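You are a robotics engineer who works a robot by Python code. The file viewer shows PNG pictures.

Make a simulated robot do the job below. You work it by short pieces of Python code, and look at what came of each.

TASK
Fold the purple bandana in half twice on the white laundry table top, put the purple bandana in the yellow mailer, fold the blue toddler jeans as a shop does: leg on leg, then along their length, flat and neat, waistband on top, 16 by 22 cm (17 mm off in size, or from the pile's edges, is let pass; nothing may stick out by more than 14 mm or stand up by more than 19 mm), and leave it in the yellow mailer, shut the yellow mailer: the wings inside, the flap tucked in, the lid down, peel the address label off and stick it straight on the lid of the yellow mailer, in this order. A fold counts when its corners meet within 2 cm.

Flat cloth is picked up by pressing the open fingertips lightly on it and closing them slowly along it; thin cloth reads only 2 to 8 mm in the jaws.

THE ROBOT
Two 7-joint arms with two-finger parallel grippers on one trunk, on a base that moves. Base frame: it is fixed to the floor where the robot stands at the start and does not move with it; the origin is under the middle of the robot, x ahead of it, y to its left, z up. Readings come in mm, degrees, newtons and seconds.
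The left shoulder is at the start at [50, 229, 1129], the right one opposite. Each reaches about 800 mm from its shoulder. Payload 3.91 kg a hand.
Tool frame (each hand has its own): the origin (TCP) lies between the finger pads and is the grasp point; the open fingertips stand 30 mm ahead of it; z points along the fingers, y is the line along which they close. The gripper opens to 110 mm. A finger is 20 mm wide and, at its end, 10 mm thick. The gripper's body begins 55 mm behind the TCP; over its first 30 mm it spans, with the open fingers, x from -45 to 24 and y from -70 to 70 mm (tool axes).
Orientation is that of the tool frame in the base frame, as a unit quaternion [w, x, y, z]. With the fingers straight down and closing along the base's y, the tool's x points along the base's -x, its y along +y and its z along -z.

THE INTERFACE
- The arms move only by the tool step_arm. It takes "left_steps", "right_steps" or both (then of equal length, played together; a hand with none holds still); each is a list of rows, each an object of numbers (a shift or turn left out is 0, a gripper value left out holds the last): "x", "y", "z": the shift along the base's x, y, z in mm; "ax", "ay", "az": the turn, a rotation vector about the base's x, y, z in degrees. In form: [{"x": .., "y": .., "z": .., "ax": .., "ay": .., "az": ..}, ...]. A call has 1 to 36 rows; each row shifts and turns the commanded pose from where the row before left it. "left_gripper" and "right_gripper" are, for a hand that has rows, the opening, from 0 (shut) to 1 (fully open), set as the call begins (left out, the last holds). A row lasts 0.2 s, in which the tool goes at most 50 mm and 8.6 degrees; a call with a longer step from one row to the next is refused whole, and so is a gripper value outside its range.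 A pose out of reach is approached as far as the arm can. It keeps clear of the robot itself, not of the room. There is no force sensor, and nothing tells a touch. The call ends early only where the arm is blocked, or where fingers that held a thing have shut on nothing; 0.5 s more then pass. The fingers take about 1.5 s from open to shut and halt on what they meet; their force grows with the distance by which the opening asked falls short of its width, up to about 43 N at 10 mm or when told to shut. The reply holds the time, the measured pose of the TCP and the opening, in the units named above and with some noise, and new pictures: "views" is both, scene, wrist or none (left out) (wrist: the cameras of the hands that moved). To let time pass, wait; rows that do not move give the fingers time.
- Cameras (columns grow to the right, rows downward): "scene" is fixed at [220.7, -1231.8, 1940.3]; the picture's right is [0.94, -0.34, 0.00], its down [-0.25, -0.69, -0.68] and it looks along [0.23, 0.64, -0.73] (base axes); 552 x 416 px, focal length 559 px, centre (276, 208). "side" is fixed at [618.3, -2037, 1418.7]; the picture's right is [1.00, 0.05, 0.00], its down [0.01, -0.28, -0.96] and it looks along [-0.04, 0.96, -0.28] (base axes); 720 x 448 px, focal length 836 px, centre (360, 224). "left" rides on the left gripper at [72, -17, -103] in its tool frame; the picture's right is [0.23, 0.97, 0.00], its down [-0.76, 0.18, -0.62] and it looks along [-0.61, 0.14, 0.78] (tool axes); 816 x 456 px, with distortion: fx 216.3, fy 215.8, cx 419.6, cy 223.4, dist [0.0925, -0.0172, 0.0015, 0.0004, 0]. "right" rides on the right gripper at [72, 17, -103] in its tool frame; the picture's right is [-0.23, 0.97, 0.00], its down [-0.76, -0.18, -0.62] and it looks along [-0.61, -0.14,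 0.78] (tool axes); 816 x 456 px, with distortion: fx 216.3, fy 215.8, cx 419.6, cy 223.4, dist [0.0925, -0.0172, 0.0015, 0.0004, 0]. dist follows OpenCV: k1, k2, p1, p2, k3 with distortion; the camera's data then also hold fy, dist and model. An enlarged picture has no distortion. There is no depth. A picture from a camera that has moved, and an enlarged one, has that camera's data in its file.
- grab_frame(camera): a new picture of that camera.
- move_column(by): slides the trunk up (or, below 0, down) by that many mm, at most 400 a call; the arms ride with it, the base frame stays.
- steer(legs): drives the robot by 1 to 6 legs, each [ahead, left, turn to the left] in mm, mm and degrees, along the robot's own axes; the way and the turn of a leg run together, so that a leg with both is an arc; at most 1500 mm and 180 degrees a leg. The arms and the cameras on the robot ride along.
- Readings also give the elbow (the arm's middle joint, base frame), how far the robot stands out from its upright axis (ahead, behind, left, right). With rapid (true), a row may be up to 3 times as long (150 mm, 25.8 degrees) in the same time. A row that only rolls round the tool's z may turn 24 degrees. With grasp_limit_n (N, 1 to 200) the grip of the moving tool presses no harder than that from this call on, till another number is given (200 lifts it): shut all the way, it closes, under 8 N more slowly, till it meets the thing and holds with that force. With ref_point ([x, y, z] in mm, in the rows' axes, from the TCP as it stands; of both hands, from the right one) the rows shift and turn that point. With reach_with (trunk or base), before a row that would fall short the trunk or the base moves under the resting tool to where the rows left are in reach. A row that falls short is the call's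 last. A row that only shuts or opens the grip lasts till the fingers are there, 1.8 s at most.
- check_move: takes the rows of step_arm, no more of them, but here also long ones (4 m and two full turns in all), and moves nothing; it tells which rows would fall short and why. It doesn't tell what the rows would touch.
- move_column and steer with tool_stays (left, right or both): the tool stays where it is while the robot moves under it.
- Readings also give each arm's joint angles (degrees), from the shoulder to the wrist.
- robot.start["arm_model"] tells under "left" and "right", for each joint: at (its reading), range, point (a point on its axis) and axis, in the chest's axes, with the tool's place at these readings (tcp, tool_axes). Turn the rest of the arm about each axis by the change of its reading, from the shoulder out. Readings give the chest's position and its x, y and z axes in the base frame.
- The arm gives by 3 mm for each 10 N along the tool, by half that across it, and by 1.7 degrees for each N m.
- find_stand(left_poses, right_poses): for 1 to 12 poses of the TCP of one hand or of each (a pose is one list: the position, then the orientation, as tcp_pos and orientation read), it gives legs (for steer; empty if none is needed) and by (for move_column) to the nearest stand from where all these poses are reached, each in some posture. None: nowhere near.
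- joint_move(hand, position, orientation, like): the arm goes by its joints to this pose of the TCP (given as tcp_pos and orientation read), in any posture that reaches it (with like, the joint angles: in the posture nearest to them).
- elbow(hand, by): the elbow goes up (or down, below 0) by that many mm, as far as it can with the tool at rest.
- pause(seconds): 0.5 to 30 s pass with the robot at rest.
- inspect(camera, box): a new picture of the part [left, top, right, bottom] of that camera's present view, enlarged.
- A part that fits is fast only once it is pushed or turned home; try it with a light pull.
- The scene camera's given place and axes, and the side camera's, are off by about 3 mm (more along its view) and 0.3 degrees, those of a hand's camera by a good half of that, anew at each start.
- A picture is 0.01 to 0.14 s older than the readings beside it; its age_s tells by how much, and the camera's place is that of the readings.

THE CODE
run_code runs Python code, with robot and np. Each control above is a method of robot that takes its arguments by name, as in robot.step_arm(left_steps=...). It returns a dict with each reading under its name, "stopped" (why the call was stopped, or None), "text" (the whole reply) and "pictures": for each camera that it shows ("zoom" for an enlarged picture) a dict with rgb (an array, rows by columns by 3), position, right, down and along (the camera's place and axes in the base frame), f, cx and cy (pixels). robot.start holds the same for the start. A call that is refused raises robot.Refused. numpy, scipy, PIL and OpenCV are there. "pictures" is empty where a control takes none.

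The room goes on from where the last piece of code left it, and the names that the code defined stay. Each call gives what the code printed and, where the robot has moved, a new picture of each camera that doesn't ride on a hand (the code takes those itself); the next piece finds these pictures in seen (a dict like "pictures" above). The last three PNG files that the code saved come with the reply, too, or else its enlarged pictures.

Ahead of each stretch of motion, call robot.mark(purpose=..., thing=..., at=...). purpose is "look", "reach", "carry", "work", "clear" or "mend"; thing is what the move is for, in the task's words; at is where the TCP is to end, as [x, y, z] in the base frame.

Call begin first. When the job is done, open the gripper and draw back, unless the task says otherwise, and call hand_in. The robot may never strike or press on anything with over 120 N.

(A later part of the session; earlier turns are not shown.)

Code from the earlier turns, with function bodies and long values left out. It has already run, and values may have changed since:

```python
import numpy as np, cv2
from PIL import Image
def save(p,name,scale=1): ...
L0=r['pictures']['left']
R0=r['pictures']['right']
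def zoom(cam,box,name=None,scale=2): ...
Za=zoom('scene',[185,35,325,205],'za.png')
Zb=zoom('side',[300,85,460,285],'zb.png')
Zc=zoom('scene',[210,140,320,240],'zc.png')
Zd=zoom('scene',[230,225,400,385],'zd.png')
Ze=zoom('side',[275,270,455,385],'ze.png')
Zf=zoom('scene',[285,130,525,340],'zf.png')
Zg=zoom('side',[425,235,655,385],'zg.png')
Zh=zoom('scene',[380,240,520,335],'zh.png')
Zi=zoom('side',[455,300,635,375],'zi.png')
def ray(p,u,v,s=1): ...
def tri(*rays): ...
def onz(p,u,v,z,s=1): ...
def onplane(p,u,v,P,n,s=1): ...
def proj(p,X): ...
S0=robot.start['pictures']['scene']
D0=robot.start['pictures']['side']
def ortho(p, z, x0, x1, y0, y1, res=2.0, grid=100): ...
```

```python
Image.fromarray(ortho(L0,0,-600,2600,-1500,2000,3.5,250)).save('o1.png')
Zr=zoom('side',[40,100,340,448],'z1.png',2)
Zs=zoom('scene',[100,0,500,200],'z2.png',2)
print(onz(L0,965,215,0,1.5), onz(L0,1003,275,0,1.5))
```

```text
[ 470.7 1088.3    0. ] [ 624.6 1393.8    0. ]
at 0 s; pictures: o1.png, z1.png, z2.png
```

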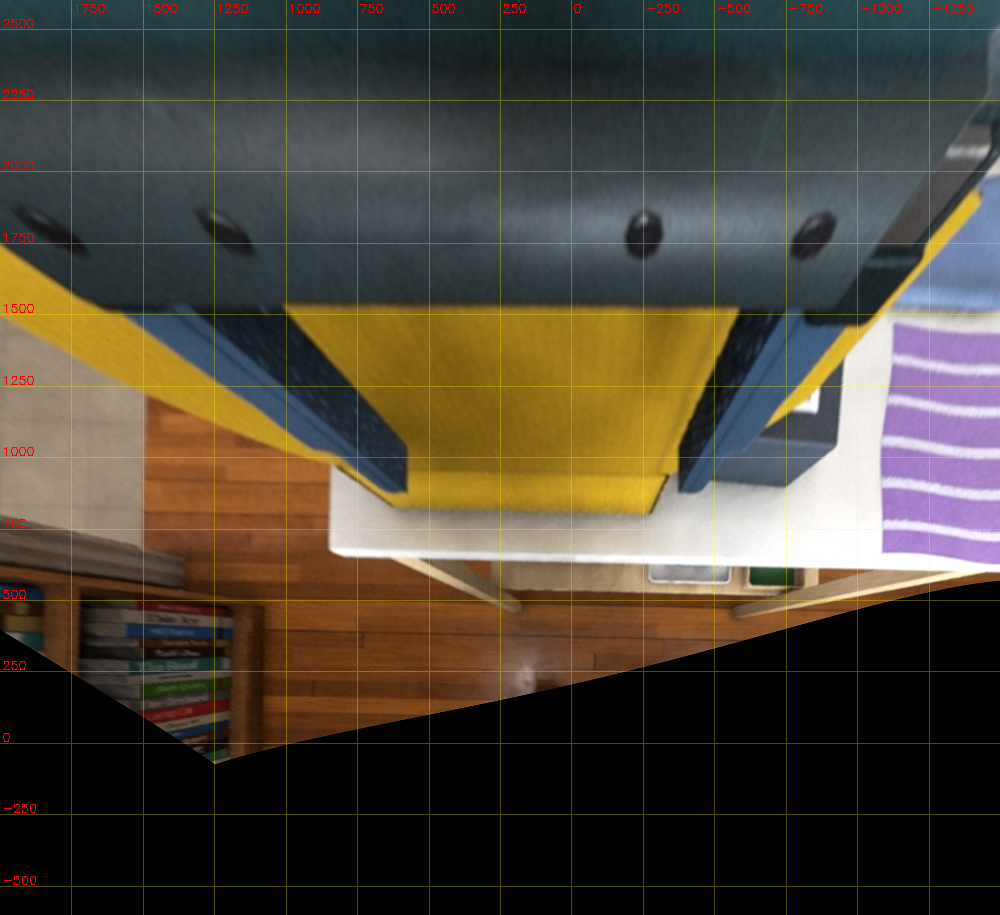

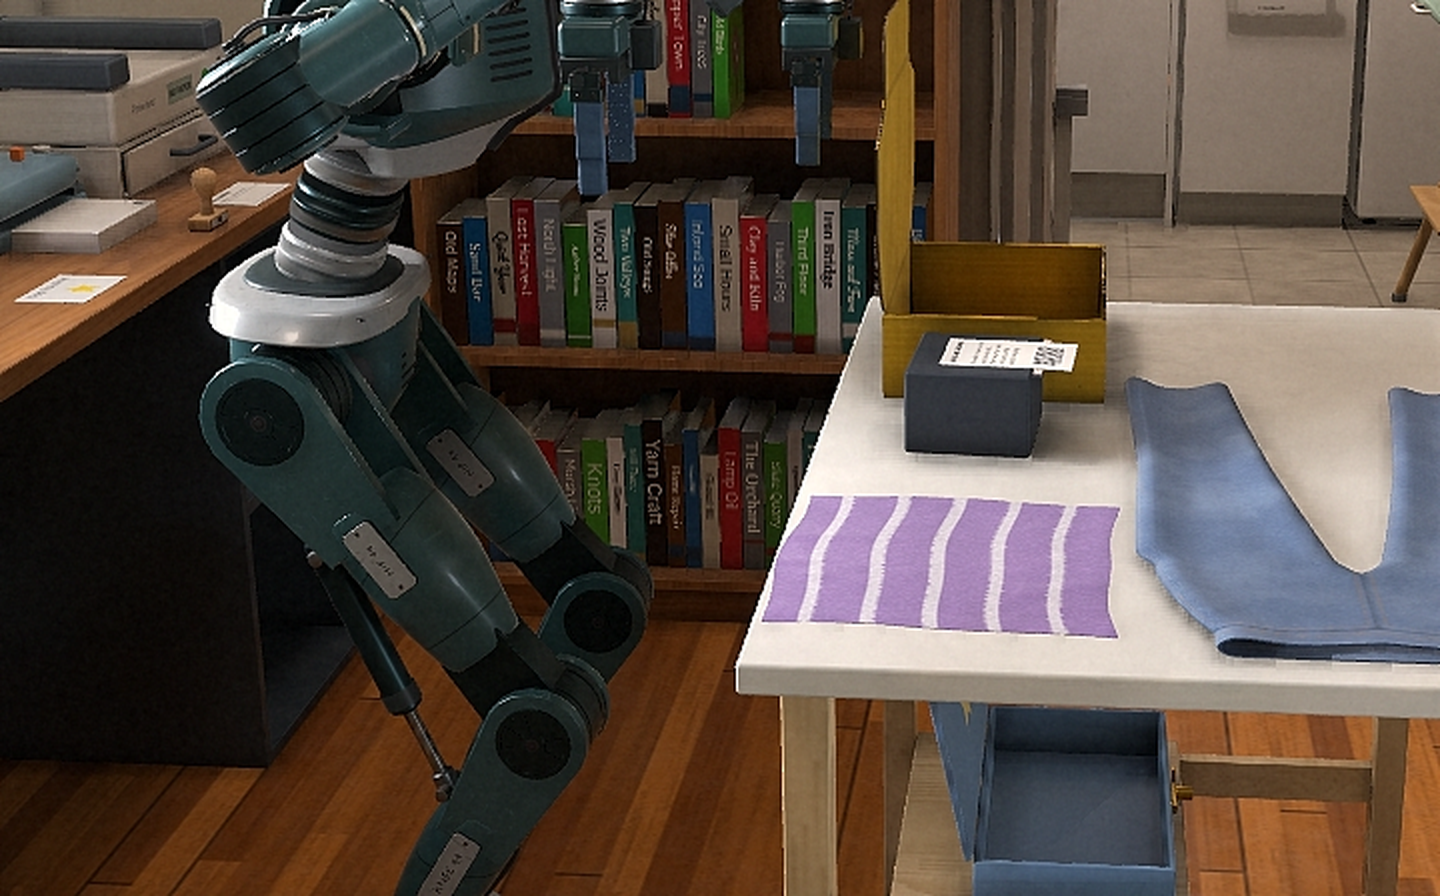

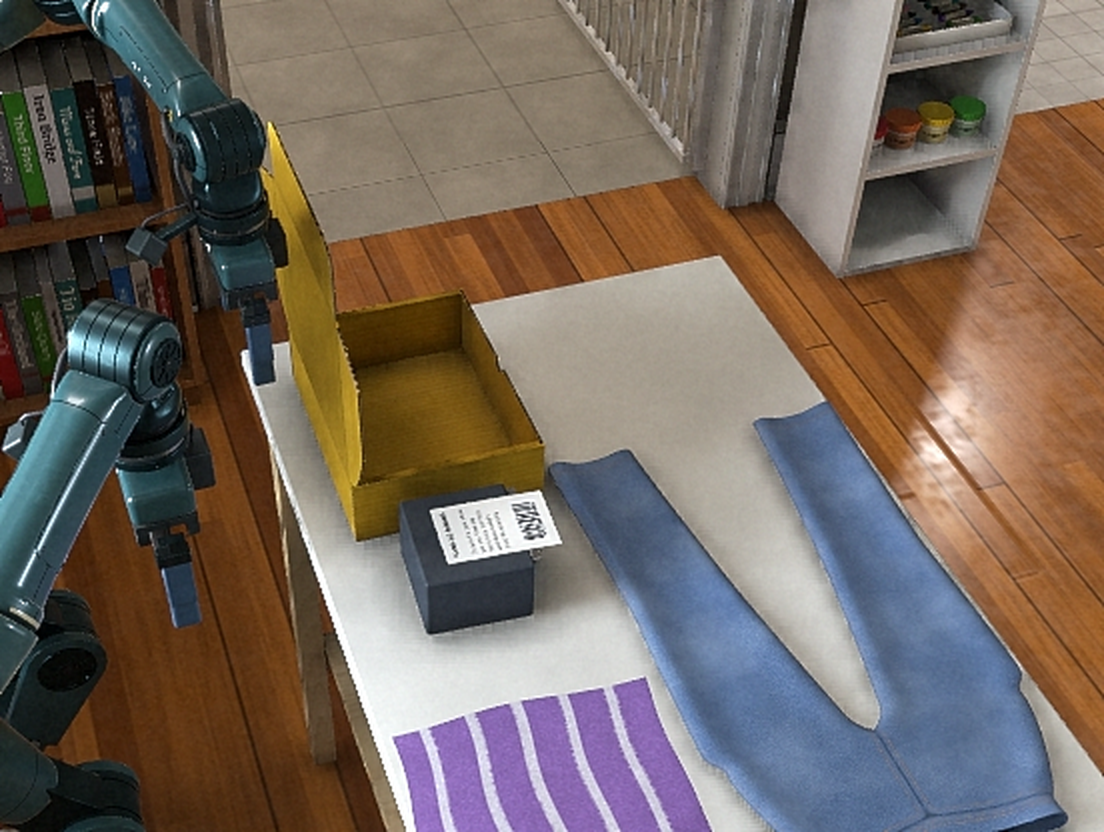

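```python
from scipy.spatial.transform import Rotation as Rot
def q2R(q): return Rot.from_quat([q[1],q[2],q[3],q[0]]).as_matrix()
def R2q(R):
    x,y,z,w=Rot.from_matrix(R).as_quat(); return [float(w),float(x),float(y),float(z)]
ST=dict(robot.start)
def pose(h,st=None):
    st=st or ST; return np.array(st[h+'_tcp_pos'],float), q2R(st[h+'_orientation'])
def fingerpts(h,st=None):
    st=st or ST; p,R=pose(h,st); g=st[h+'_finger_gap']/2
    out=[]
    for s in (-1,1):
        for x in (-10,10):
            for y in (g,g+10):
                out.append(p+R@np.array([x,s*y,30.]))
    return np.array(out)
def draw(p,pts,name,scale=2,col=(255,0,0),lines=None):
    im=np.array(Image.fromarray(np.asarray(p['rgb']).astype(np.uint8)).resize((int(p['rgb'].shape[1]*scale),int(p['rgb'].shape[0]*scale)),Image.LANCZOS))
    if pts is not None and len(pts):
        for u,v in proj(p,pts)*scale: cv2.circle(im,(int(round(u)),int(round(v))),2,col,-1)
    for L in (lines or []):
        uv=(proj(p,L)*scale).round().astype(np.int32); cv2.polylines(im,[uv],False,(0,255,0),1,cv2.LINE_AA)
    Image.fromarray(im).save(name)
F=np.r_[fingerpts('left'),fingerpts('right')]
Zj=zoom('side',[210,120,330,195]); draw(Zj,F,'z1.png')
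Zk=zoom('scene',[135,165,215,235]); draw(Zk,F,'z2.png')
Zl=zoom('scene',[160,85,240,150]); draw(Zl,F,'z3.png')
print(F.round(1))
```

```text
[[ 422.1 -104.   992.5]
 [ 422.2 -114.   992.5]
 [ 402.1 -104.1  992.6]
 [ 402.2 -114.1  992.6]
 [ 421.5    6.2  993. ]
 [ 421.4   16.2  993. ]
 [ 401.5    6.1  993.1]
 [ 401.4   16.1  993.1]
 [ 286.8 -413.5 1040.9]
 [ 286.7 -423.5 1041. ]
 [ 266.8 -413.4 1040.9]
 [ 266.7 -423.4 1041. ]
 [ 287.2 -303.3 1040.5]
 [ 287.3 -293.3 1040.4]
 [ 267.2 -303.2 1040.5]
 [ 267.3 -293.2 1040.4]]
at 0 s; pictures: z1.png, z2.png, z3.png
```

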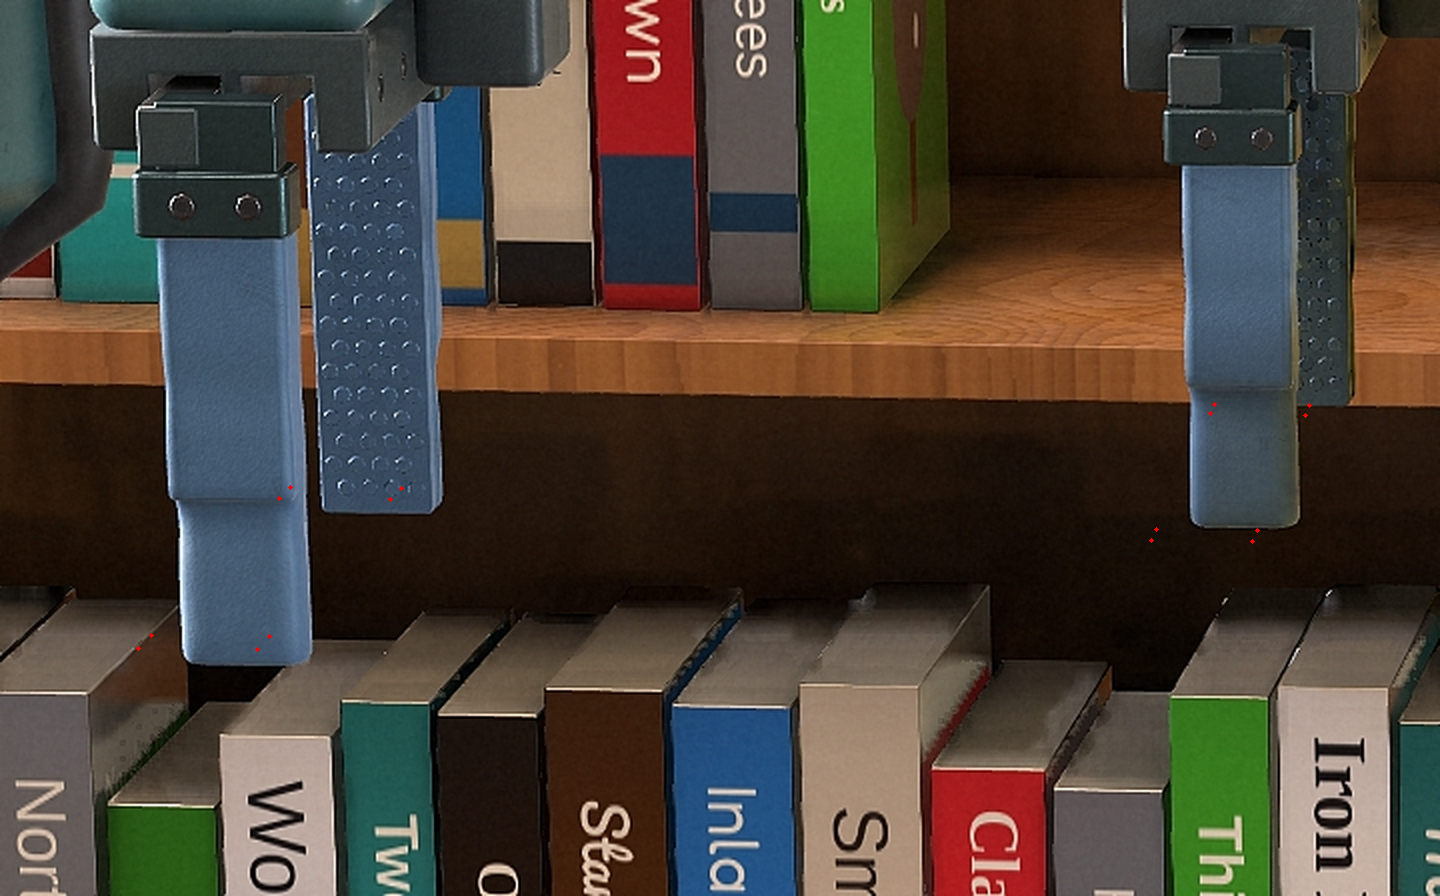

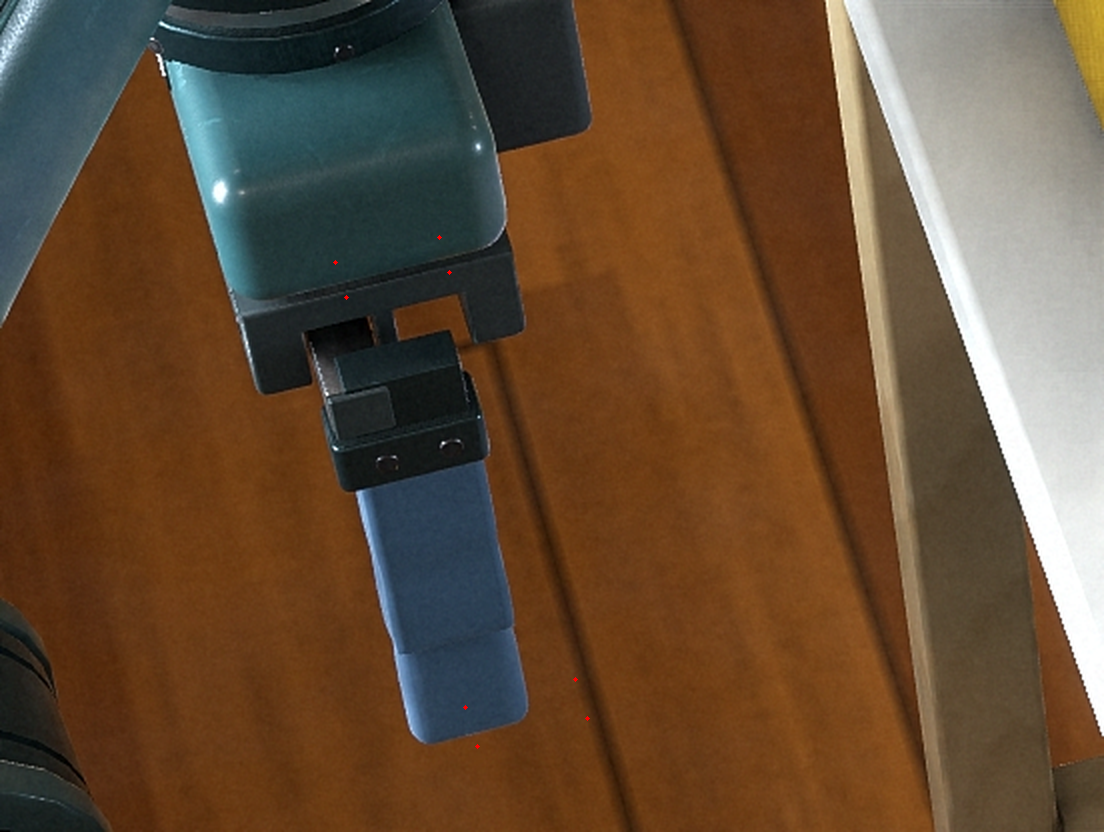

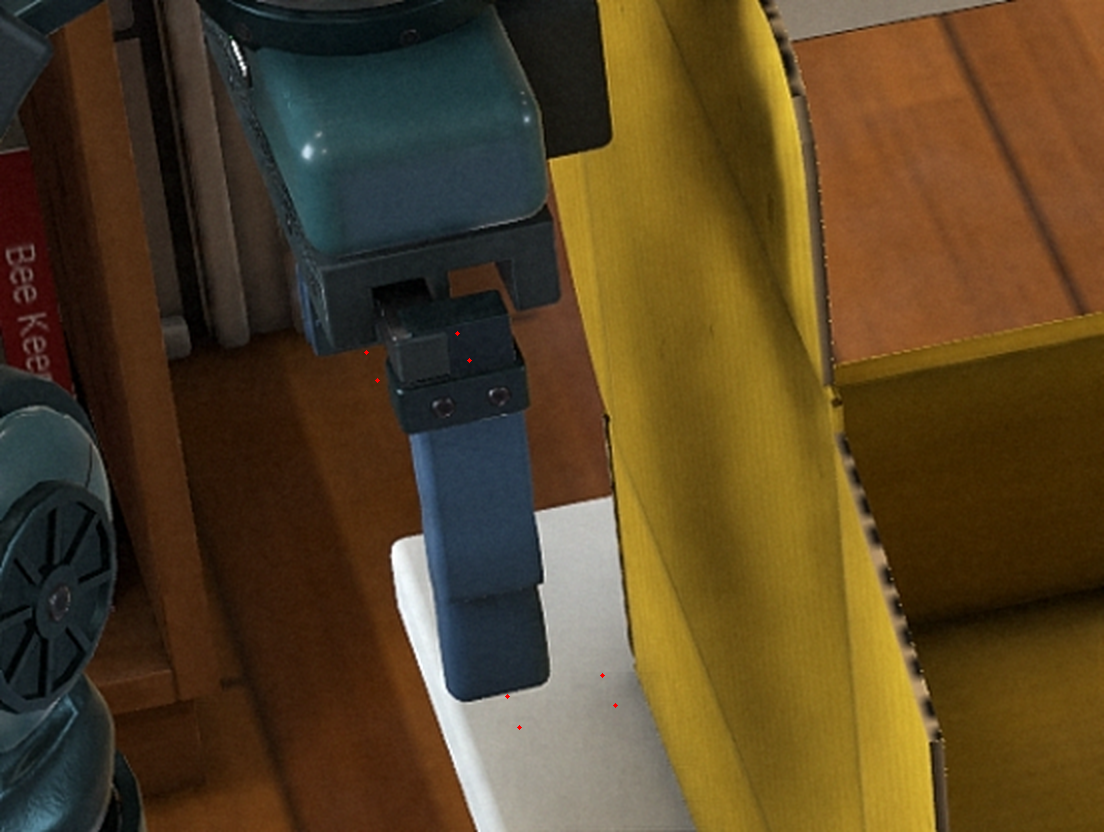

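```python
from scipy.optimize import least_squares
def camname(p):
    pos=np.array(p['position'])
    if np.linalg.norm(pos-np.array(S0['position']))<1: return 'scene'
    if np.linalg.norm(pos-np.array(D0['position']))<1: return 'side'
    return p.get('hand')
L0['hand']='left'; R0['hand']='right'
CAL={k:np.zeros(6) for k in ('scene','side','left','right')}
def fix(p,cal=None):
    cal=cal or CAL; n=camname(p)
    if n is None or p.get('fixed'): return p
    c=cal[n]; B=np.c_[p['right'],p['down'],p['along']]
    u,_,vt=np.linalg.svd(B); B=u@vt
    B2=B@Rot.from_rotvec(np.radians(c[3:])).as_matrix()
    q=dict(p); q['position']=np.array(p['position'])+B@c[:3]; q['right'],q['down'],q['along']=B2.T; q['fixed']=True
    return q
OBS=[] # (point name, pic, u, v, sigma mm)
def ob(n,p,uv,s=2,sig=0.7): OBS.append((n,p,uv[0]/s,uv[1]/s,sig))
for n,a,b in [('b1',(174,219),(331,175)),('b2',(651,106),(1267,211)),('b3',(851,513),(1262,607)),('b4',(320,656),(180,557))]:
    ob(n,Zd,a); ob(n,Ze,b)
ob('t1',Zd,(352,797),sig=2); ob('t1',Ze,(107,688),sig=2); ob('t2',Zh,(1072,540),sig=2); ob('t2',Zg,(1354,803),sig=2); ob('t3',Za,(224,452),sig=2); ob('t3',Zb,(531,585),sig=2)
for n,a,b in [('x0',(427,789),(555,759)),('x1',(420,692),(553,617)),('x2',(759,615),(943,624)),('x3',(612,342),(940,494)),('f1',(274,44),(596,43)),('f2',(389,396),(556,247))]:
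    ob(n,Za,a,sig=1.5); ob(n,Zb,b,sig=1.5)
for n,a,b in [('l1',(475,373),(670,656)),('l2',(807,314),(894,666)),('l3',(873,474),(882,713)),('l4',(529,536),(652,701))]:
    ob(n,Zc,a); ob(n,Zb,b)
ob('b1',L0,(215,92),1.5,2); ob('b2',L0,(309,329),1.5,2.5); ob('b3',L0,(42,281),1.5,3); ob('t3',L0,(849,255),1.5,3)
ob('b1',R0,(635,296),1.5,2); ob('b3',R0,(513,392),1.5,2.5); ob('t1',R0,(427,320),1.5,3); ob('t3',R0,(1200,176),1.5,4)
ob('fr',Zj,(247,665)); ob('fr',Zk,(475,735)); ob('fl',Zj,(1245,528)); ob('fl',Zl,(503,693))
KNOWN={'fr':(np.array([276.7,-423.4,1041.]),2.5),'fl':(np.array([412.2,-114.0,992.5]),2.5)}
FLAT={'b1':1.5,'b2':1.5,'b3':1.5,'b4':1.5,'t1':-1,'t2':-1,'t3':-1,'x0':0}
ZT_PRIOR=[768,30]
def adjust():
    names=sorted({o[0] for o in OBS}); cams=list(CAL)
    X0=[]
    for n in names:
        rs=[ray(o[1],o[2],o[3]) for o in OBS if o[0]==n]
        X0.append(tri(*rs)[0] if len(rs)>1 else KNOWN[n][0])
    def res(x):
        cal={k:x[6*i:6*i+6] for i,k in enumerate(cams)}; zt=x[24]; P=dict(zip(names,x[25:].reshape(-1,3)))
        r=[]
        for k in cams:
            r+=list(cal[k][:3]/np.array([3,3,5]))+list(cal[k][3:]/0.3)
        r.append((zt-ZT_PRIOR[0])/ZT_PRIOR[1])
        for n,p,u,v,sg in OBS:
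            o,d=ray(fix(p,cal),u,v); r+=list(np.cross(P[n]-o,d)/sg)
        for n,(K,sg) in KNOWN.items(): r+=list((P[n]-K)/sg)
        for n,dz in FLAT.items(): r.append((P[n][2]-zt-dz)/1.2)
        return np.array(r)
    s=least_squares(res,np.r_[np.zeros(24),768,np.ravel(X0)])
    for i,k in enumerate(cams): CAL[k]=s.x[6*i:6*i+6]
    print('cost',s.cost,'zt',s.x[24]); print({k:v.round(2) for k,v in CAL.items()})
    return dict(zip(names,s.x[25:].reshape(-1,3).round(1))), s.x[24]
PT,ZT=adjust()
for k,v in PT.items(): print(k,v)
Image.fromarray(ortho(fix(S0),ZT+2,400,1100,-740,280,0.9,50)).save('o1.png')
Image.fromarray(ortho(fix(Zf),ZT+8,660,1080,-720,-40,0.6,50)).save('o2.png')
```

```text
cost 226.82747383721463 zt 777.3406362925809
{'scene': array([ 4.75,  0.34,  1.92, -0.16,  0.26,  0.39]), 'side': array([-5.15,  1.75,  4.42,  0.01, -0.12,  0.27]), 'left': array([-2.08,  0.99, -5.29,  0.01, -0.35,  0.11]), 'right': array([ 3.24,  1.05, -8.44, -1.49,  0.64, -1.51])}
b1 [ 439.4 -391.1  779.4]
b2 [ 690.  -406.8  778.3]
b3 [ 677.5 -656.3  777.7]
b4 [ 427.  -640.1  779.2]
f1 [ 491.3  111.1 1127.1]
f2 [ 483.7 -118.8 1053. ]
fl [ 412.5 -113.9  993.9]
fr [ 277. -424. 1038.]
l1 [ 544.8 -191.8  853.8]
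l2 [ 659.  -201.7  852.2]
l3 [ 651.9 -277.7  851.5]
l4 [ 538.1 -266.4  852.9]
t1 [ 421.8 -704.7  777.1]
t2 [1033.7 -723.9  776.2]
t3 [442.8 211.3 776.1]
x0 [ 481.1 -136.3  777.7]
x1 [ 481.4 -139.2  858.9]
x2 [ 686.1 -144.3  858. ]
x3 [693.4 132.7 856.8]
at 0 s; pictures: o1.png, o2.png
```

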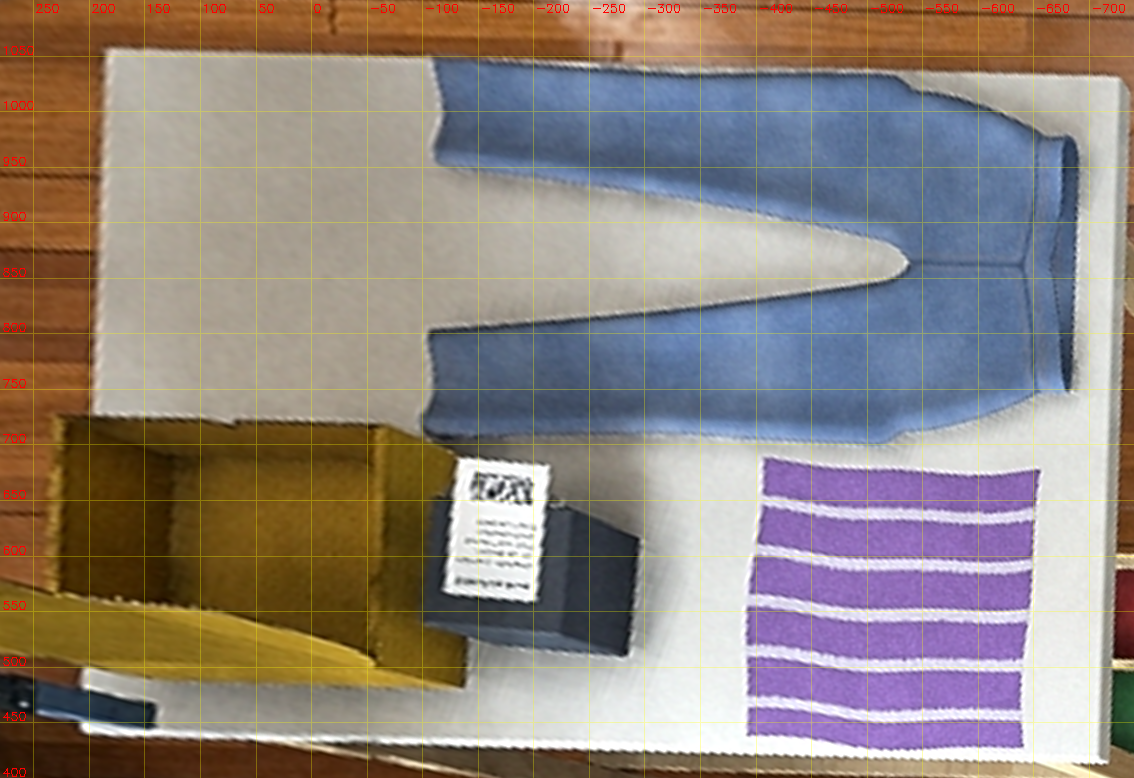

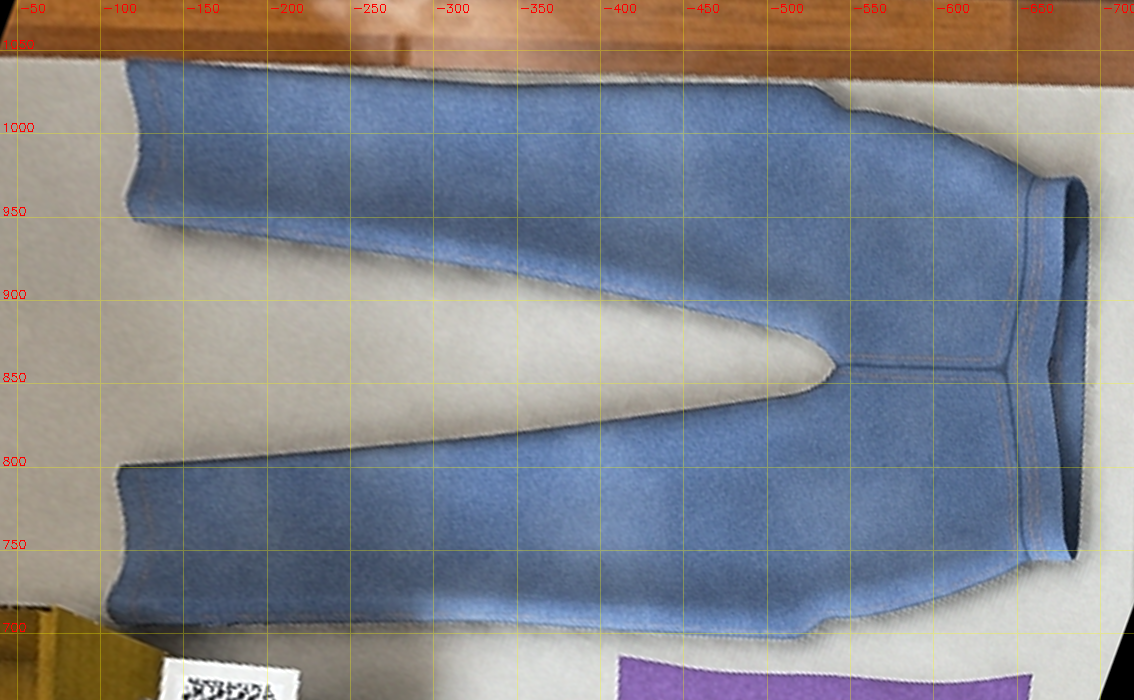

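```python
for n,p,u,v,sg in OBS:
    o,d=ray(fix(p),u,v); e=np.linalg.norm(np.cross(PT[n]-o,d))
    if e>1.5: print(n,camname(p),round(e,1))
Zm=zoom('right',[270,150,510,280],'z1.png',1.6); Zm['hand']='right'
Zn=zoom('left',[0,0,260,260],'z2.png',1.6); Zn['hand']='left'
Zo=zoom('left',[330,110,590,240],'z3.png',1.6); Zo['hand']='left'
for z in (Zm,Zn,Zo): print({k:(v if k!='rgb' else v.shape) for k,v in z.items()})
```

```text
b3 side 1.6
t1 scene 4.2
t1 side 3.2
t3 scene 2.7
b3 left 3.2
b1 right 17.1
b3 right 38.4
t1 right 17.8
t3 right 9.1
{'position': array([ 204.3, -341.3, 1173.4]), 'right': array([ 0.2306,  0.9731, -0.0028]), 'down': array([ 0.7606, -0.1785,  0.6241]), 'along': array([ 0.6068, -0.1461, -0.7813]), 'f': 756.8, 'cx': 504.6, 'cy': 255.3, 'age_s': 0.106, 'rgb': (453, 816, 3), 'hand': 'right'}
{'position': array([ 339.6,  -66.4, 1126.4]), 'right': array([-0.2316,  0.9728,  0.005 ]), 'down': array([0.764 , 0.1787, 0.62  ]), 'along': array([ 0.6022,  0.1474, -0.7846]), 'f': 403.5, 'cx': 732.3, 'cy': 387.3, 'age_s': 0.09, 'rgb': (453, 816, 3), 'hand': 'left'}
{'position': array([ 339.6,  -66.4, 1126.4]), 'right': array([-0.2316,  0.9728,  0.005 ]), 'down': array([0.764 , 0.1787, 0.62  ]), 'along': array([ 0.6022,  0.1474, -0.7846]), 'f': 703.8, 'cx': 287.1, 'cy': 379.9, 'age_s': 0.09, 'rgb': (453, 816, 3), 'hand': 'left'}
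at 0 s; pictures: z1.png, z2.png, z3.png
```

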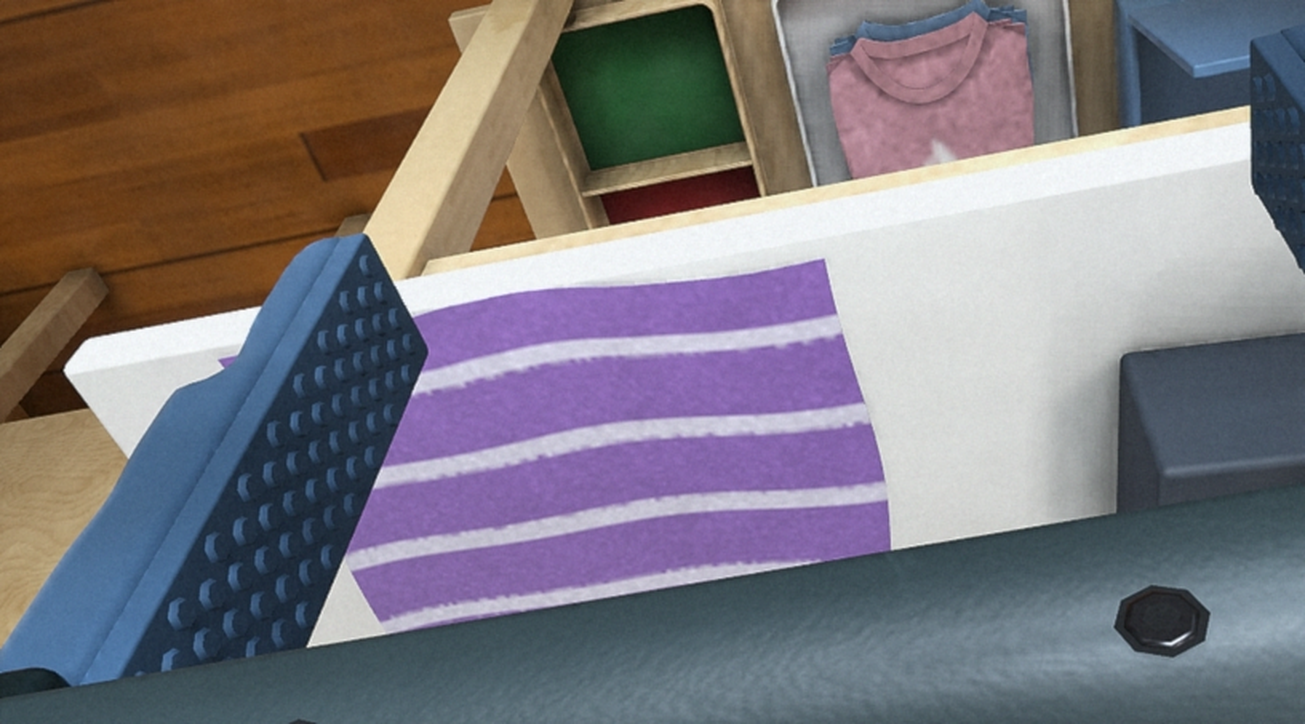

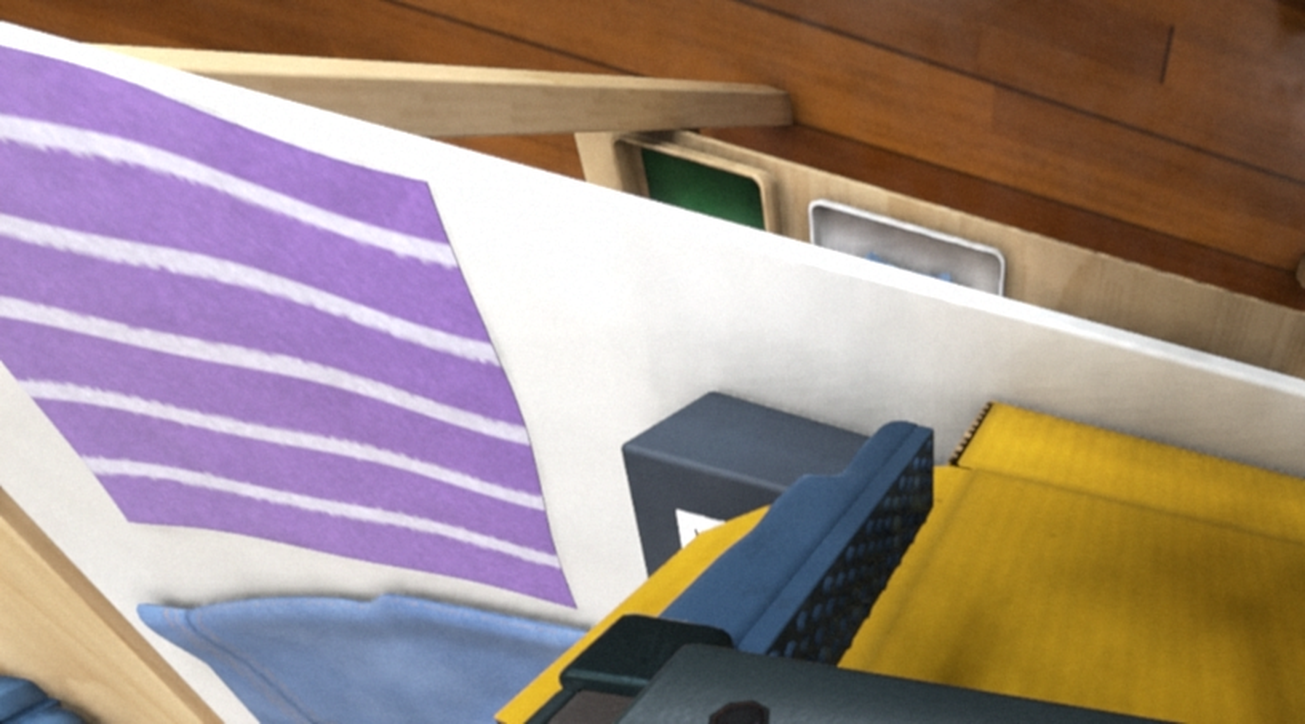

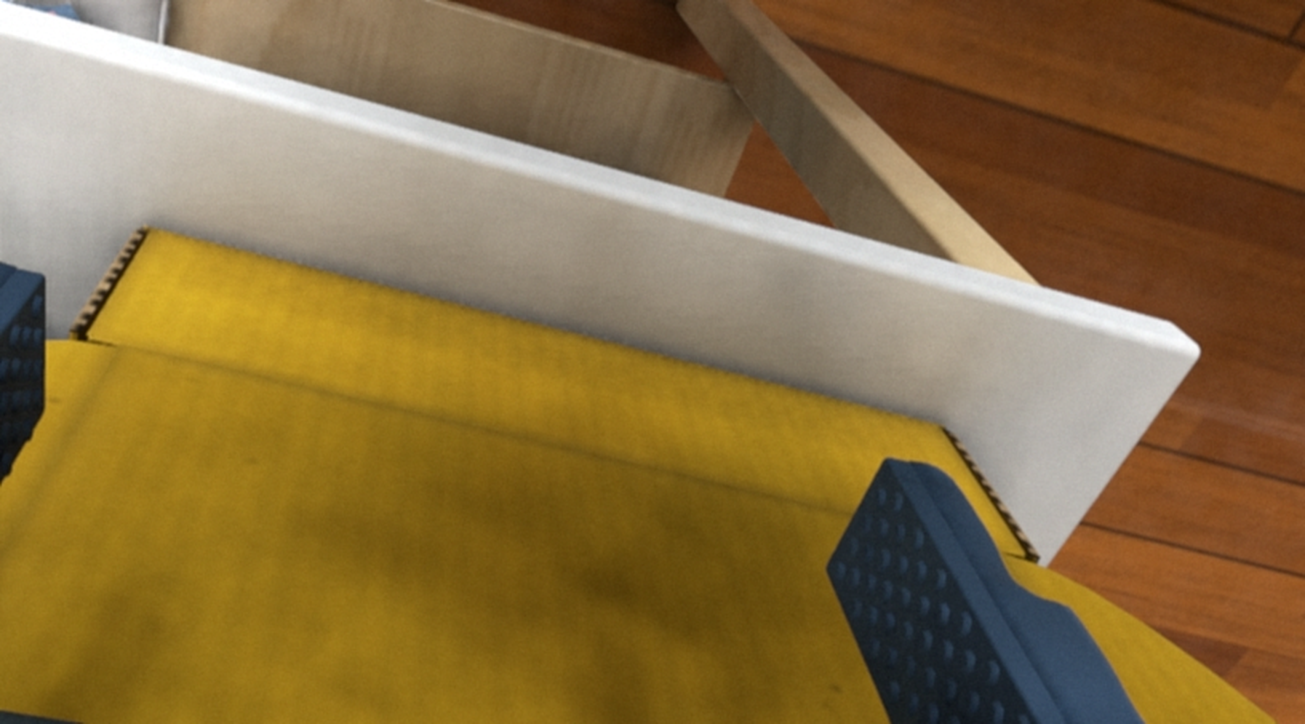

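```python
OBS=[o for o in OBS if camname(o[1]) in ('scene','side')]
ob('b1',Zm,(824,259),1.6,1); ob('b4',Zm,(219,359),1.6,1); ob('t1',Zm,(66,370),1.6,2.5)
ob('b1',Zn,(428,182),1.6,1); ob('b2',Zn,(577,608),1.6,1.2); ob('b3',Zn,(128,521),1.6,1.5)
ob('x0',Zo,(140,227),1.6,1.5); ob('x1',Zo,(72,338),1.6,1.5); ob('t3',Zo,(1198,350),1.6,2.5)
PT,ZT=adjust()
for k,v in PT.items(): print(k,v)
for n,p,u,v,sg in OBS:
    o,d=ray(fix(p),u,v); e=np.linalg.norm(np.cross(PT[n]-o,d))
    if e>1.5: print(n,camname(p),round(e,1))
print(onz(fix(Zo),950,428,ZT,1.6), onz(fix(Zo),1038,559,ZT+81,1.6))
print('desk', onz(fix(Zr),268,765,0,2), onz(fix(Zr),355,655,0,2), onz(fix(Zr),0,385,750,2), onz(fix(Zr),270,215,750,2))
```

```text
cost 8.07745723615257 zt 777.5855991975069
{'scene': array([ 3.  , -0.2 ,  0.48, -0.1 ,  0.35, -0.  ]), 'side': array([-1.5 , -0.58,  0.07, -0.02, -0.2 , -0.09]), 'left': array([-1.39,  0.09, -4.61, -0.  , -0.31, -0.2 ]), 'right': array([ 0.82, -0.72, -1.51,  0.07,  0.04,  0.07])}
b1 [ 440.2 -390.4  778.9]
b2 [ 692.5 -403.7  778.7]
b3 [ 682.1 -653.1  778.7]
b4 [ 429.5 -639.3  779. ]
f1 [ 489.2  113.  1128. ]
f2 [ 482.9 -117.1 1053.7]
fl [ 411.9 -112.9  994.3]
fr [ 276.9 -423.7 1037.9]
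l1 [ 545.5 -189.7  854.2]
l2 [ 660.1 -199.   853.2]
l3 [ 653.3 -275.1  852.5]
l4 [ 539.2 -264.4  853.4]
t1 [ 421.1 -704.9  776.6]
t2 [1039.7 -718.9  776.8]
t3 [443.3 212.  776.5]
x0 [ 482.1 -136.7  778.5]
x1 [ 482.  -137.1  859. ]
x2 [ 687.1 -141.3  859.1]
x3 [693.3 136.1 857.9]
[489.1 145.7 777.6] [488.2 143.6 858.6]
desk [-413.5  561.6    0. ] [-400.3  909.4    0. ] [-402.4  -56.3  750. ] [-377.9  656.   750. ]
at 0 s; pictures: none, as the robot has not moved
```

```python
from scipy.interpolate import CubicSpline, PchipInterpolator
from scipy.spatial.transform import RotationSpline, Slerp
CMD={h:pose(h) for h in ('left','right')}
def upd(r,reset=False):
    for k,v in r.items():
        if k not in ('pictures',): ST[k]=v
    if reset or r.get('stopped'):
        for h in ('left','right'): CMD[h]=pose(h)
    for k,p in r.get('pictures',{}).items():
        if k in ('left','right'): p['hand']=k
    return r
def show():
    for h in ('left','right'):
        p,R=pose(h); e=Rot.from_matrix(R@CMD[h][1].T).as_rotvec(degrees=True)
        print(h,p,'err',(p-CMD[h][0]).round(1),e.round(1),'gap',ST[h+'_finger_gap'],'elb',ST[h+'_elbow'],'q',ST[h+'_joint angles'])
    print('t',ST['time'],'base',ST['robot x, y, heading'],'chest',ST['chest position'],'out',ST['stands out'],'stopped',ST['stopped'])
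def unit(v): v=np.array(v,float); return v/np.linalg.norm(v)
def frame(z,x):
    z=unit(z); x=np.array(x,float); x=unit(x-z*(x@z)); return np.c_[x,np.cross(z,x),z]
def rv(axis,deg): return Rot.from_rotvec(unit(axis)*np.radians(deg)).as_matrix()
def down(hd): return frame([0,0,-1],[np.cos(np.radians(hd)),np.sin(np.radians(hd)),0]) # camera side heading
def tip2tcp(tip,R): return np.array(tip,float)-R[:,2]*30
def plan(paths,v=40,w=7.5,n=None,ease=True,start=None):
    # paths: {hand:[(p,R),...]} same number of keys; one smooth path, common timing
    start=start or CMD
    K={h:[start[h]]+[(np.array(p,float),R) for p,R in ks] for h,ks in paths.items()}
    m=len(next(iter(K.values())))
    seg=[max(max(np.linalg.norm(k[i+1][0]-k[i][0])/v,np.degrees(Rot.from_matrix(k[i+1][1]@k[i][1].T).magnitude())/w) for k in K.values())+1e-3 for i in range(m-1)]
    T=np.r_[0,np.cumsum(seg)]
    f={h:(PchipInterpolator(T,np.array([a for a,_ in k])),Slerp(T,Rot.from_matrix(np.array([b for _,b in k])))) for h,k in K.items()}
    N=n or max(1,int(np.ceil(T[-1]+(1.5 if ease and T[-1]>1.5 else 0))))
    while True:
        wts=np.ones(N)
        if ease and N>=4: wts[0]=wts[-1]=0.45; wts[1]=wts[-2]=0.8
        ts=np.clip(np.r_[0,np.cumsum(wts)]/wts.sum()*T[-1],0,T[-1])
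        rows={}; ok=True; poses={}
        for h,(fp,fr) in f.items():
            P=fp(ts); Q=fr(ts); d=np.diff(P,axis=0); a=(Q[1:]*Q[:-1].inv()).as_rotvec(degrees=True)
            if np.linalg.norm(d,axis=1).max()>49.5 or np.linalg.norm(a,axis=1).max()>8.5: ok=False
            rows[h]=[dict(zip(('x','y','z','ax','ay','az'),map(float,np.r_[d[i],a[i]]))) for i in range(N)]
            poses[h]=[(P[i],Q[i].as_matrix()) for i in range(1,N+1)]
        if ok: return rows,poses
        N+=1
def paths_of(L,R):
    d={}
    if L: d['left']=L
    if R: d['right']=R
    return d
def chk(L=None,R=None,**k):
    rows,poses=plan(paths_of(L,R),**k); n=len(next(iter(rows.values())))
    if n>36:
        rows,poses=plan(paths_of(L,R),n=36,ease=False)
    r=robot.check_move(**{h+'_steps':x for h,x in rows.items()}); print(n,'rows:',r['text'][:900]); return r
def go(L=None,R=None,lg=None,rg=None,views='none',force=None,quiet=False,extra={},**k):
    rows,poses=plan(paths_of(L,R),**k); n=len(next(iter(rows.values())))
    for i in range(0,n,36):
        a={h+'_steps':x[i:i+36] for h,x in rows.items()}
        if i==0:
            if lg is not None: a['left_gripper']=float(lg)/110
            if rg is not None: a['right_gripper']=float(rg)/110
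            if force is not None: a['grasp_limit_n']=force
        if views!='none' and i+36>=n: a['views']=views
        r=robot.step_arm(**a,**extra)
        for h in rows: CMD[h]=poses[h][min(i+36,n)-1]
        upd(r)
        if r['stopped']: print('STOPPED',r['text'][:900]); break
    if not quiet: show()
    return r
def grab(h):
    p=robot.grab_frame(camera=h)['pictures'][h]
    if h in('left','right'): p['hand']=h
    return p
_zoom=zoom
def zoom(cam,box,name=None,scale=2):
    Z=_zoom(cam,box,name,scale)
    if cam in('left','right'): Z['hand']=cam
    return fix(Z)
robot.mark(purpose='reach',thing='purple bandana',at=[507,-570,1023])
r=upd(robot.steer(legs=[[0,-280,0],[95,-240,0]]),True); print(r['text']); show()
```

```text
time: 5.3
left_tcp_pos: [505.7, -575.5, 1022.6]
left_orientation: [-0.003, -0.001, 1.0, 0.002]
left_finger_gap: 110.2
left_joint angles: [114.2, 5.2, -103.1, 88.3, -65.0, 81.1, -101.5]
left_elbow: [430.1, -288.0, 1252.0]
right_tcp_pos: [369.8, -884.3, 1070.5]
right_orientation: [0.0, 0.003, 1.0, -0.002]
right_finger_gap: 110.2
right_joint angles: [44.4, 88.0, -13.4, 130.4, -69.9, 114.3, -134.1]
right_elbow: [167.0, -1063.9, 1131.9]
trunk travel left (down, up): [-349.0, 154.0]
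robot x, y, heading: [91.5, -521.7, -0.1]
stands out: [460.0, 300.0, 300.0, 600.0]
chest position: [93.8, -524.9, 1129.1]
chest axes: [[1.0, -0.003, 0.0001], [0.003, 1.0, 0.0003], [-0.0001, -0.0003, 1.0]]
left [ 505.7 -575.5 1022.6] err [0. 0. 0.] [0. 0. 0.] gap 110.2 elb [430.1, -288.0, 1252.0] q [114.2, 5.2, -103.1, 88.3, -65.0, 81.1, -101.5]
right [ 369.8 -884.3 1070.5] err [0. 0. 0.] [0. 0. 0.] gap 110.2 elb [167.0, -1063.9, 1131.9] q [44.4, 88.0, -13.4, 130.4, -69.9, 114.3, -134.1]
t 5.3 base [91.5, -521.7, -0.1] chest [93.8, -524.9, 1129.1] out [460.0, 300.0, 300.0, 600.0] stopped None
at 5 s; pictures: scene, side
```

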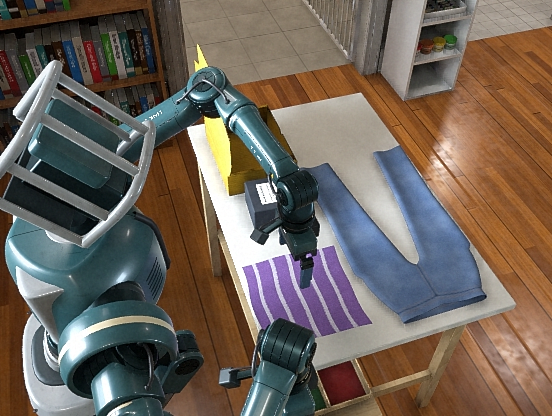

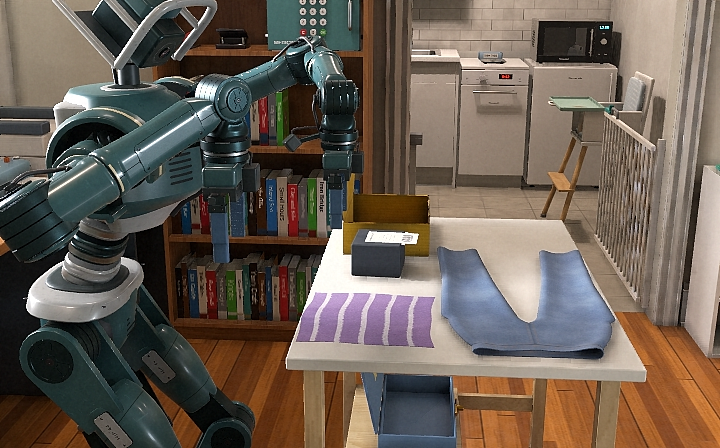

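```python
L1=grab('left')
a=ortho(fix(Zd),ZT+1,400,740,-690,-360,0.55,50); b=ortho(fix(L1),ZT+1,400,740,-690,-360,0.55,50)
Image.fromarray(np.hstack([a,b])).save('o1.png')
th=-2.7; U=np.array([np.cos(np.radians(th)),np.sin(np.radians(th)),0]); V=np.array([-U[1],U[0],0]); ZU=np.array([0,0,1.])
RL=down(-90+th); RR=down(90+th)
pL=PT['b2']-U*27-V*14; pR=PT['b3']-U*27+V*14
pL[2]=pR[2]=ZT+30+12
print(pL,pR)
r=chk(L=[(pL+[-25,5,70],RL),(pL,RL)],R=[(pR+[-25,-15,70],RR),(pR,RR)])
```

```text
[ 664.87048307 -416.41258408  819.5855992 ] [ 655.78946369 -637.84366758  819.5855992 ]
16 rows: every row is in reach
at 5 s; pictures: scene, side, o1.png
```

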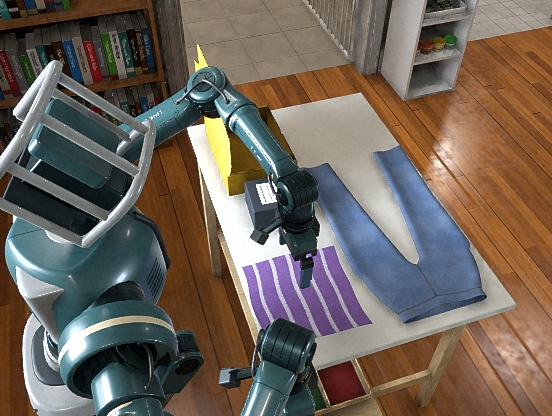

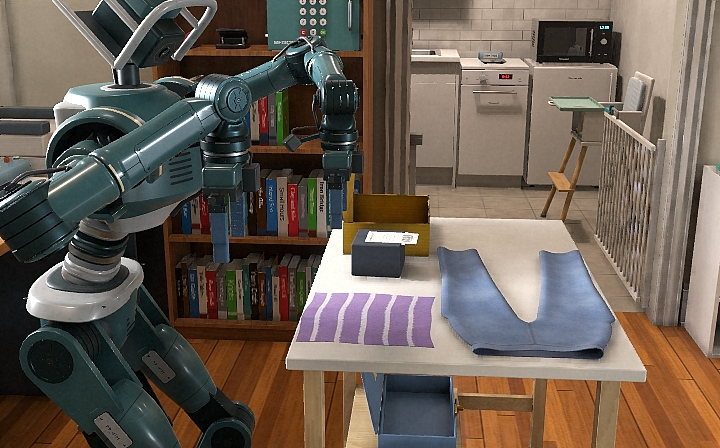

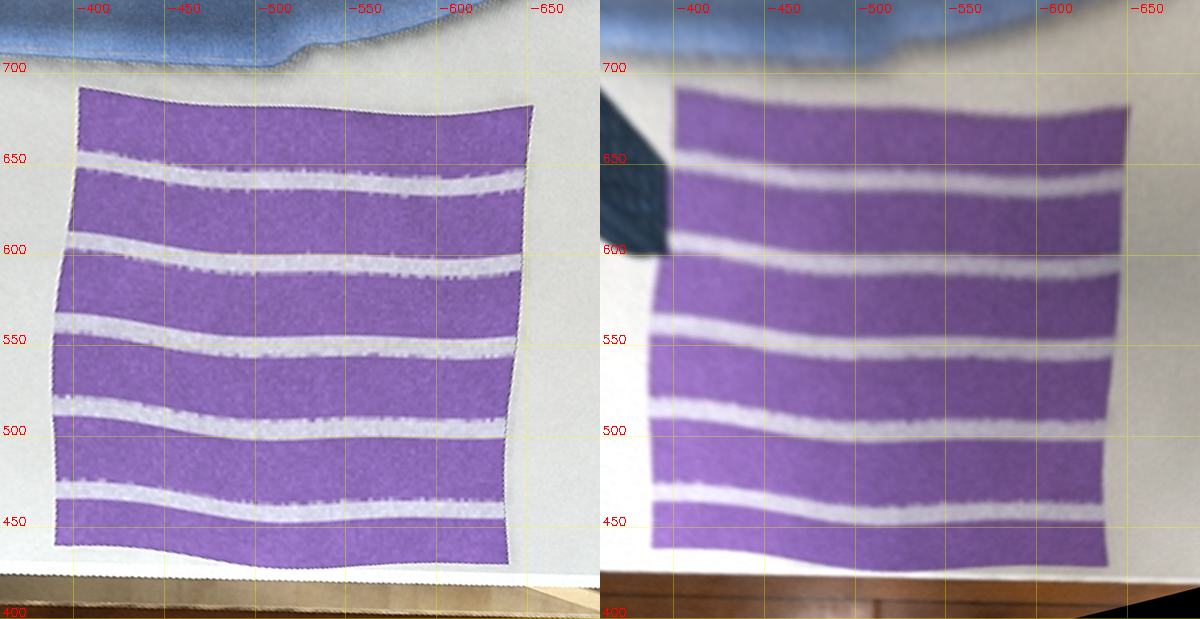

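```python
pL=PT['b2']-U*29-V*14; pR=PT['b3']-U*29+V*14
pL[2]=pR[2]=ZT+30+10
robot.mark(purpose='reach',thing='purple bandana',at=pL.tolist())
r=go(L=[(pL+[-20,5,60],RL),(pL,RL)],R=[(pR+[-20,-12,60],RR),(pR,RR)],lg=42,rg=42)
a=grab('left'); b=grab('right')
def both(name='w.png'):
    a=grab('left'); b=grab('right'); Image.fromarray(np.vstack([a['rgb'],b['rgb']]).astype(np.uint8)).resize((1020,1140),Image.LANCZOS).save(name); return fix(a),fix(b)
a,b=both()
F=np.r_[fingerpts('left'),fingerpts('right')]
Z1=zoom('side',[380,265,470,355]); draw(Z1,F,'z1.png')
```

```text
left [ 662.  -415.5  817.2] err [-0.9  0.8 -0.4] [ 0.2 -0.  -0.1] gap 42.2 elb [450.7, -244.1, 1134.1] q [92.9, 12.9, -122.7, 61.1, -70.6, 63.9, -49.7]
right [ 653.6 -637.1  817.4] err [-0.2  0.6 -0.2] [ 0.1  0.1 -0.1] gap 41.8 elb [432.0, -834.9, 1049.0] q [74.2, 18.8, -85.5, 64.2, -103.1, 83.0, -41.9]
t 9.4 base [91.3, -521.4, -0.1] chest [93.7, -524.4, 1129.1] out [630.0, 300.0, 360.0, 370.0] stopped None
at 9 s; pictures: scene, side, w.png, z1.png
```

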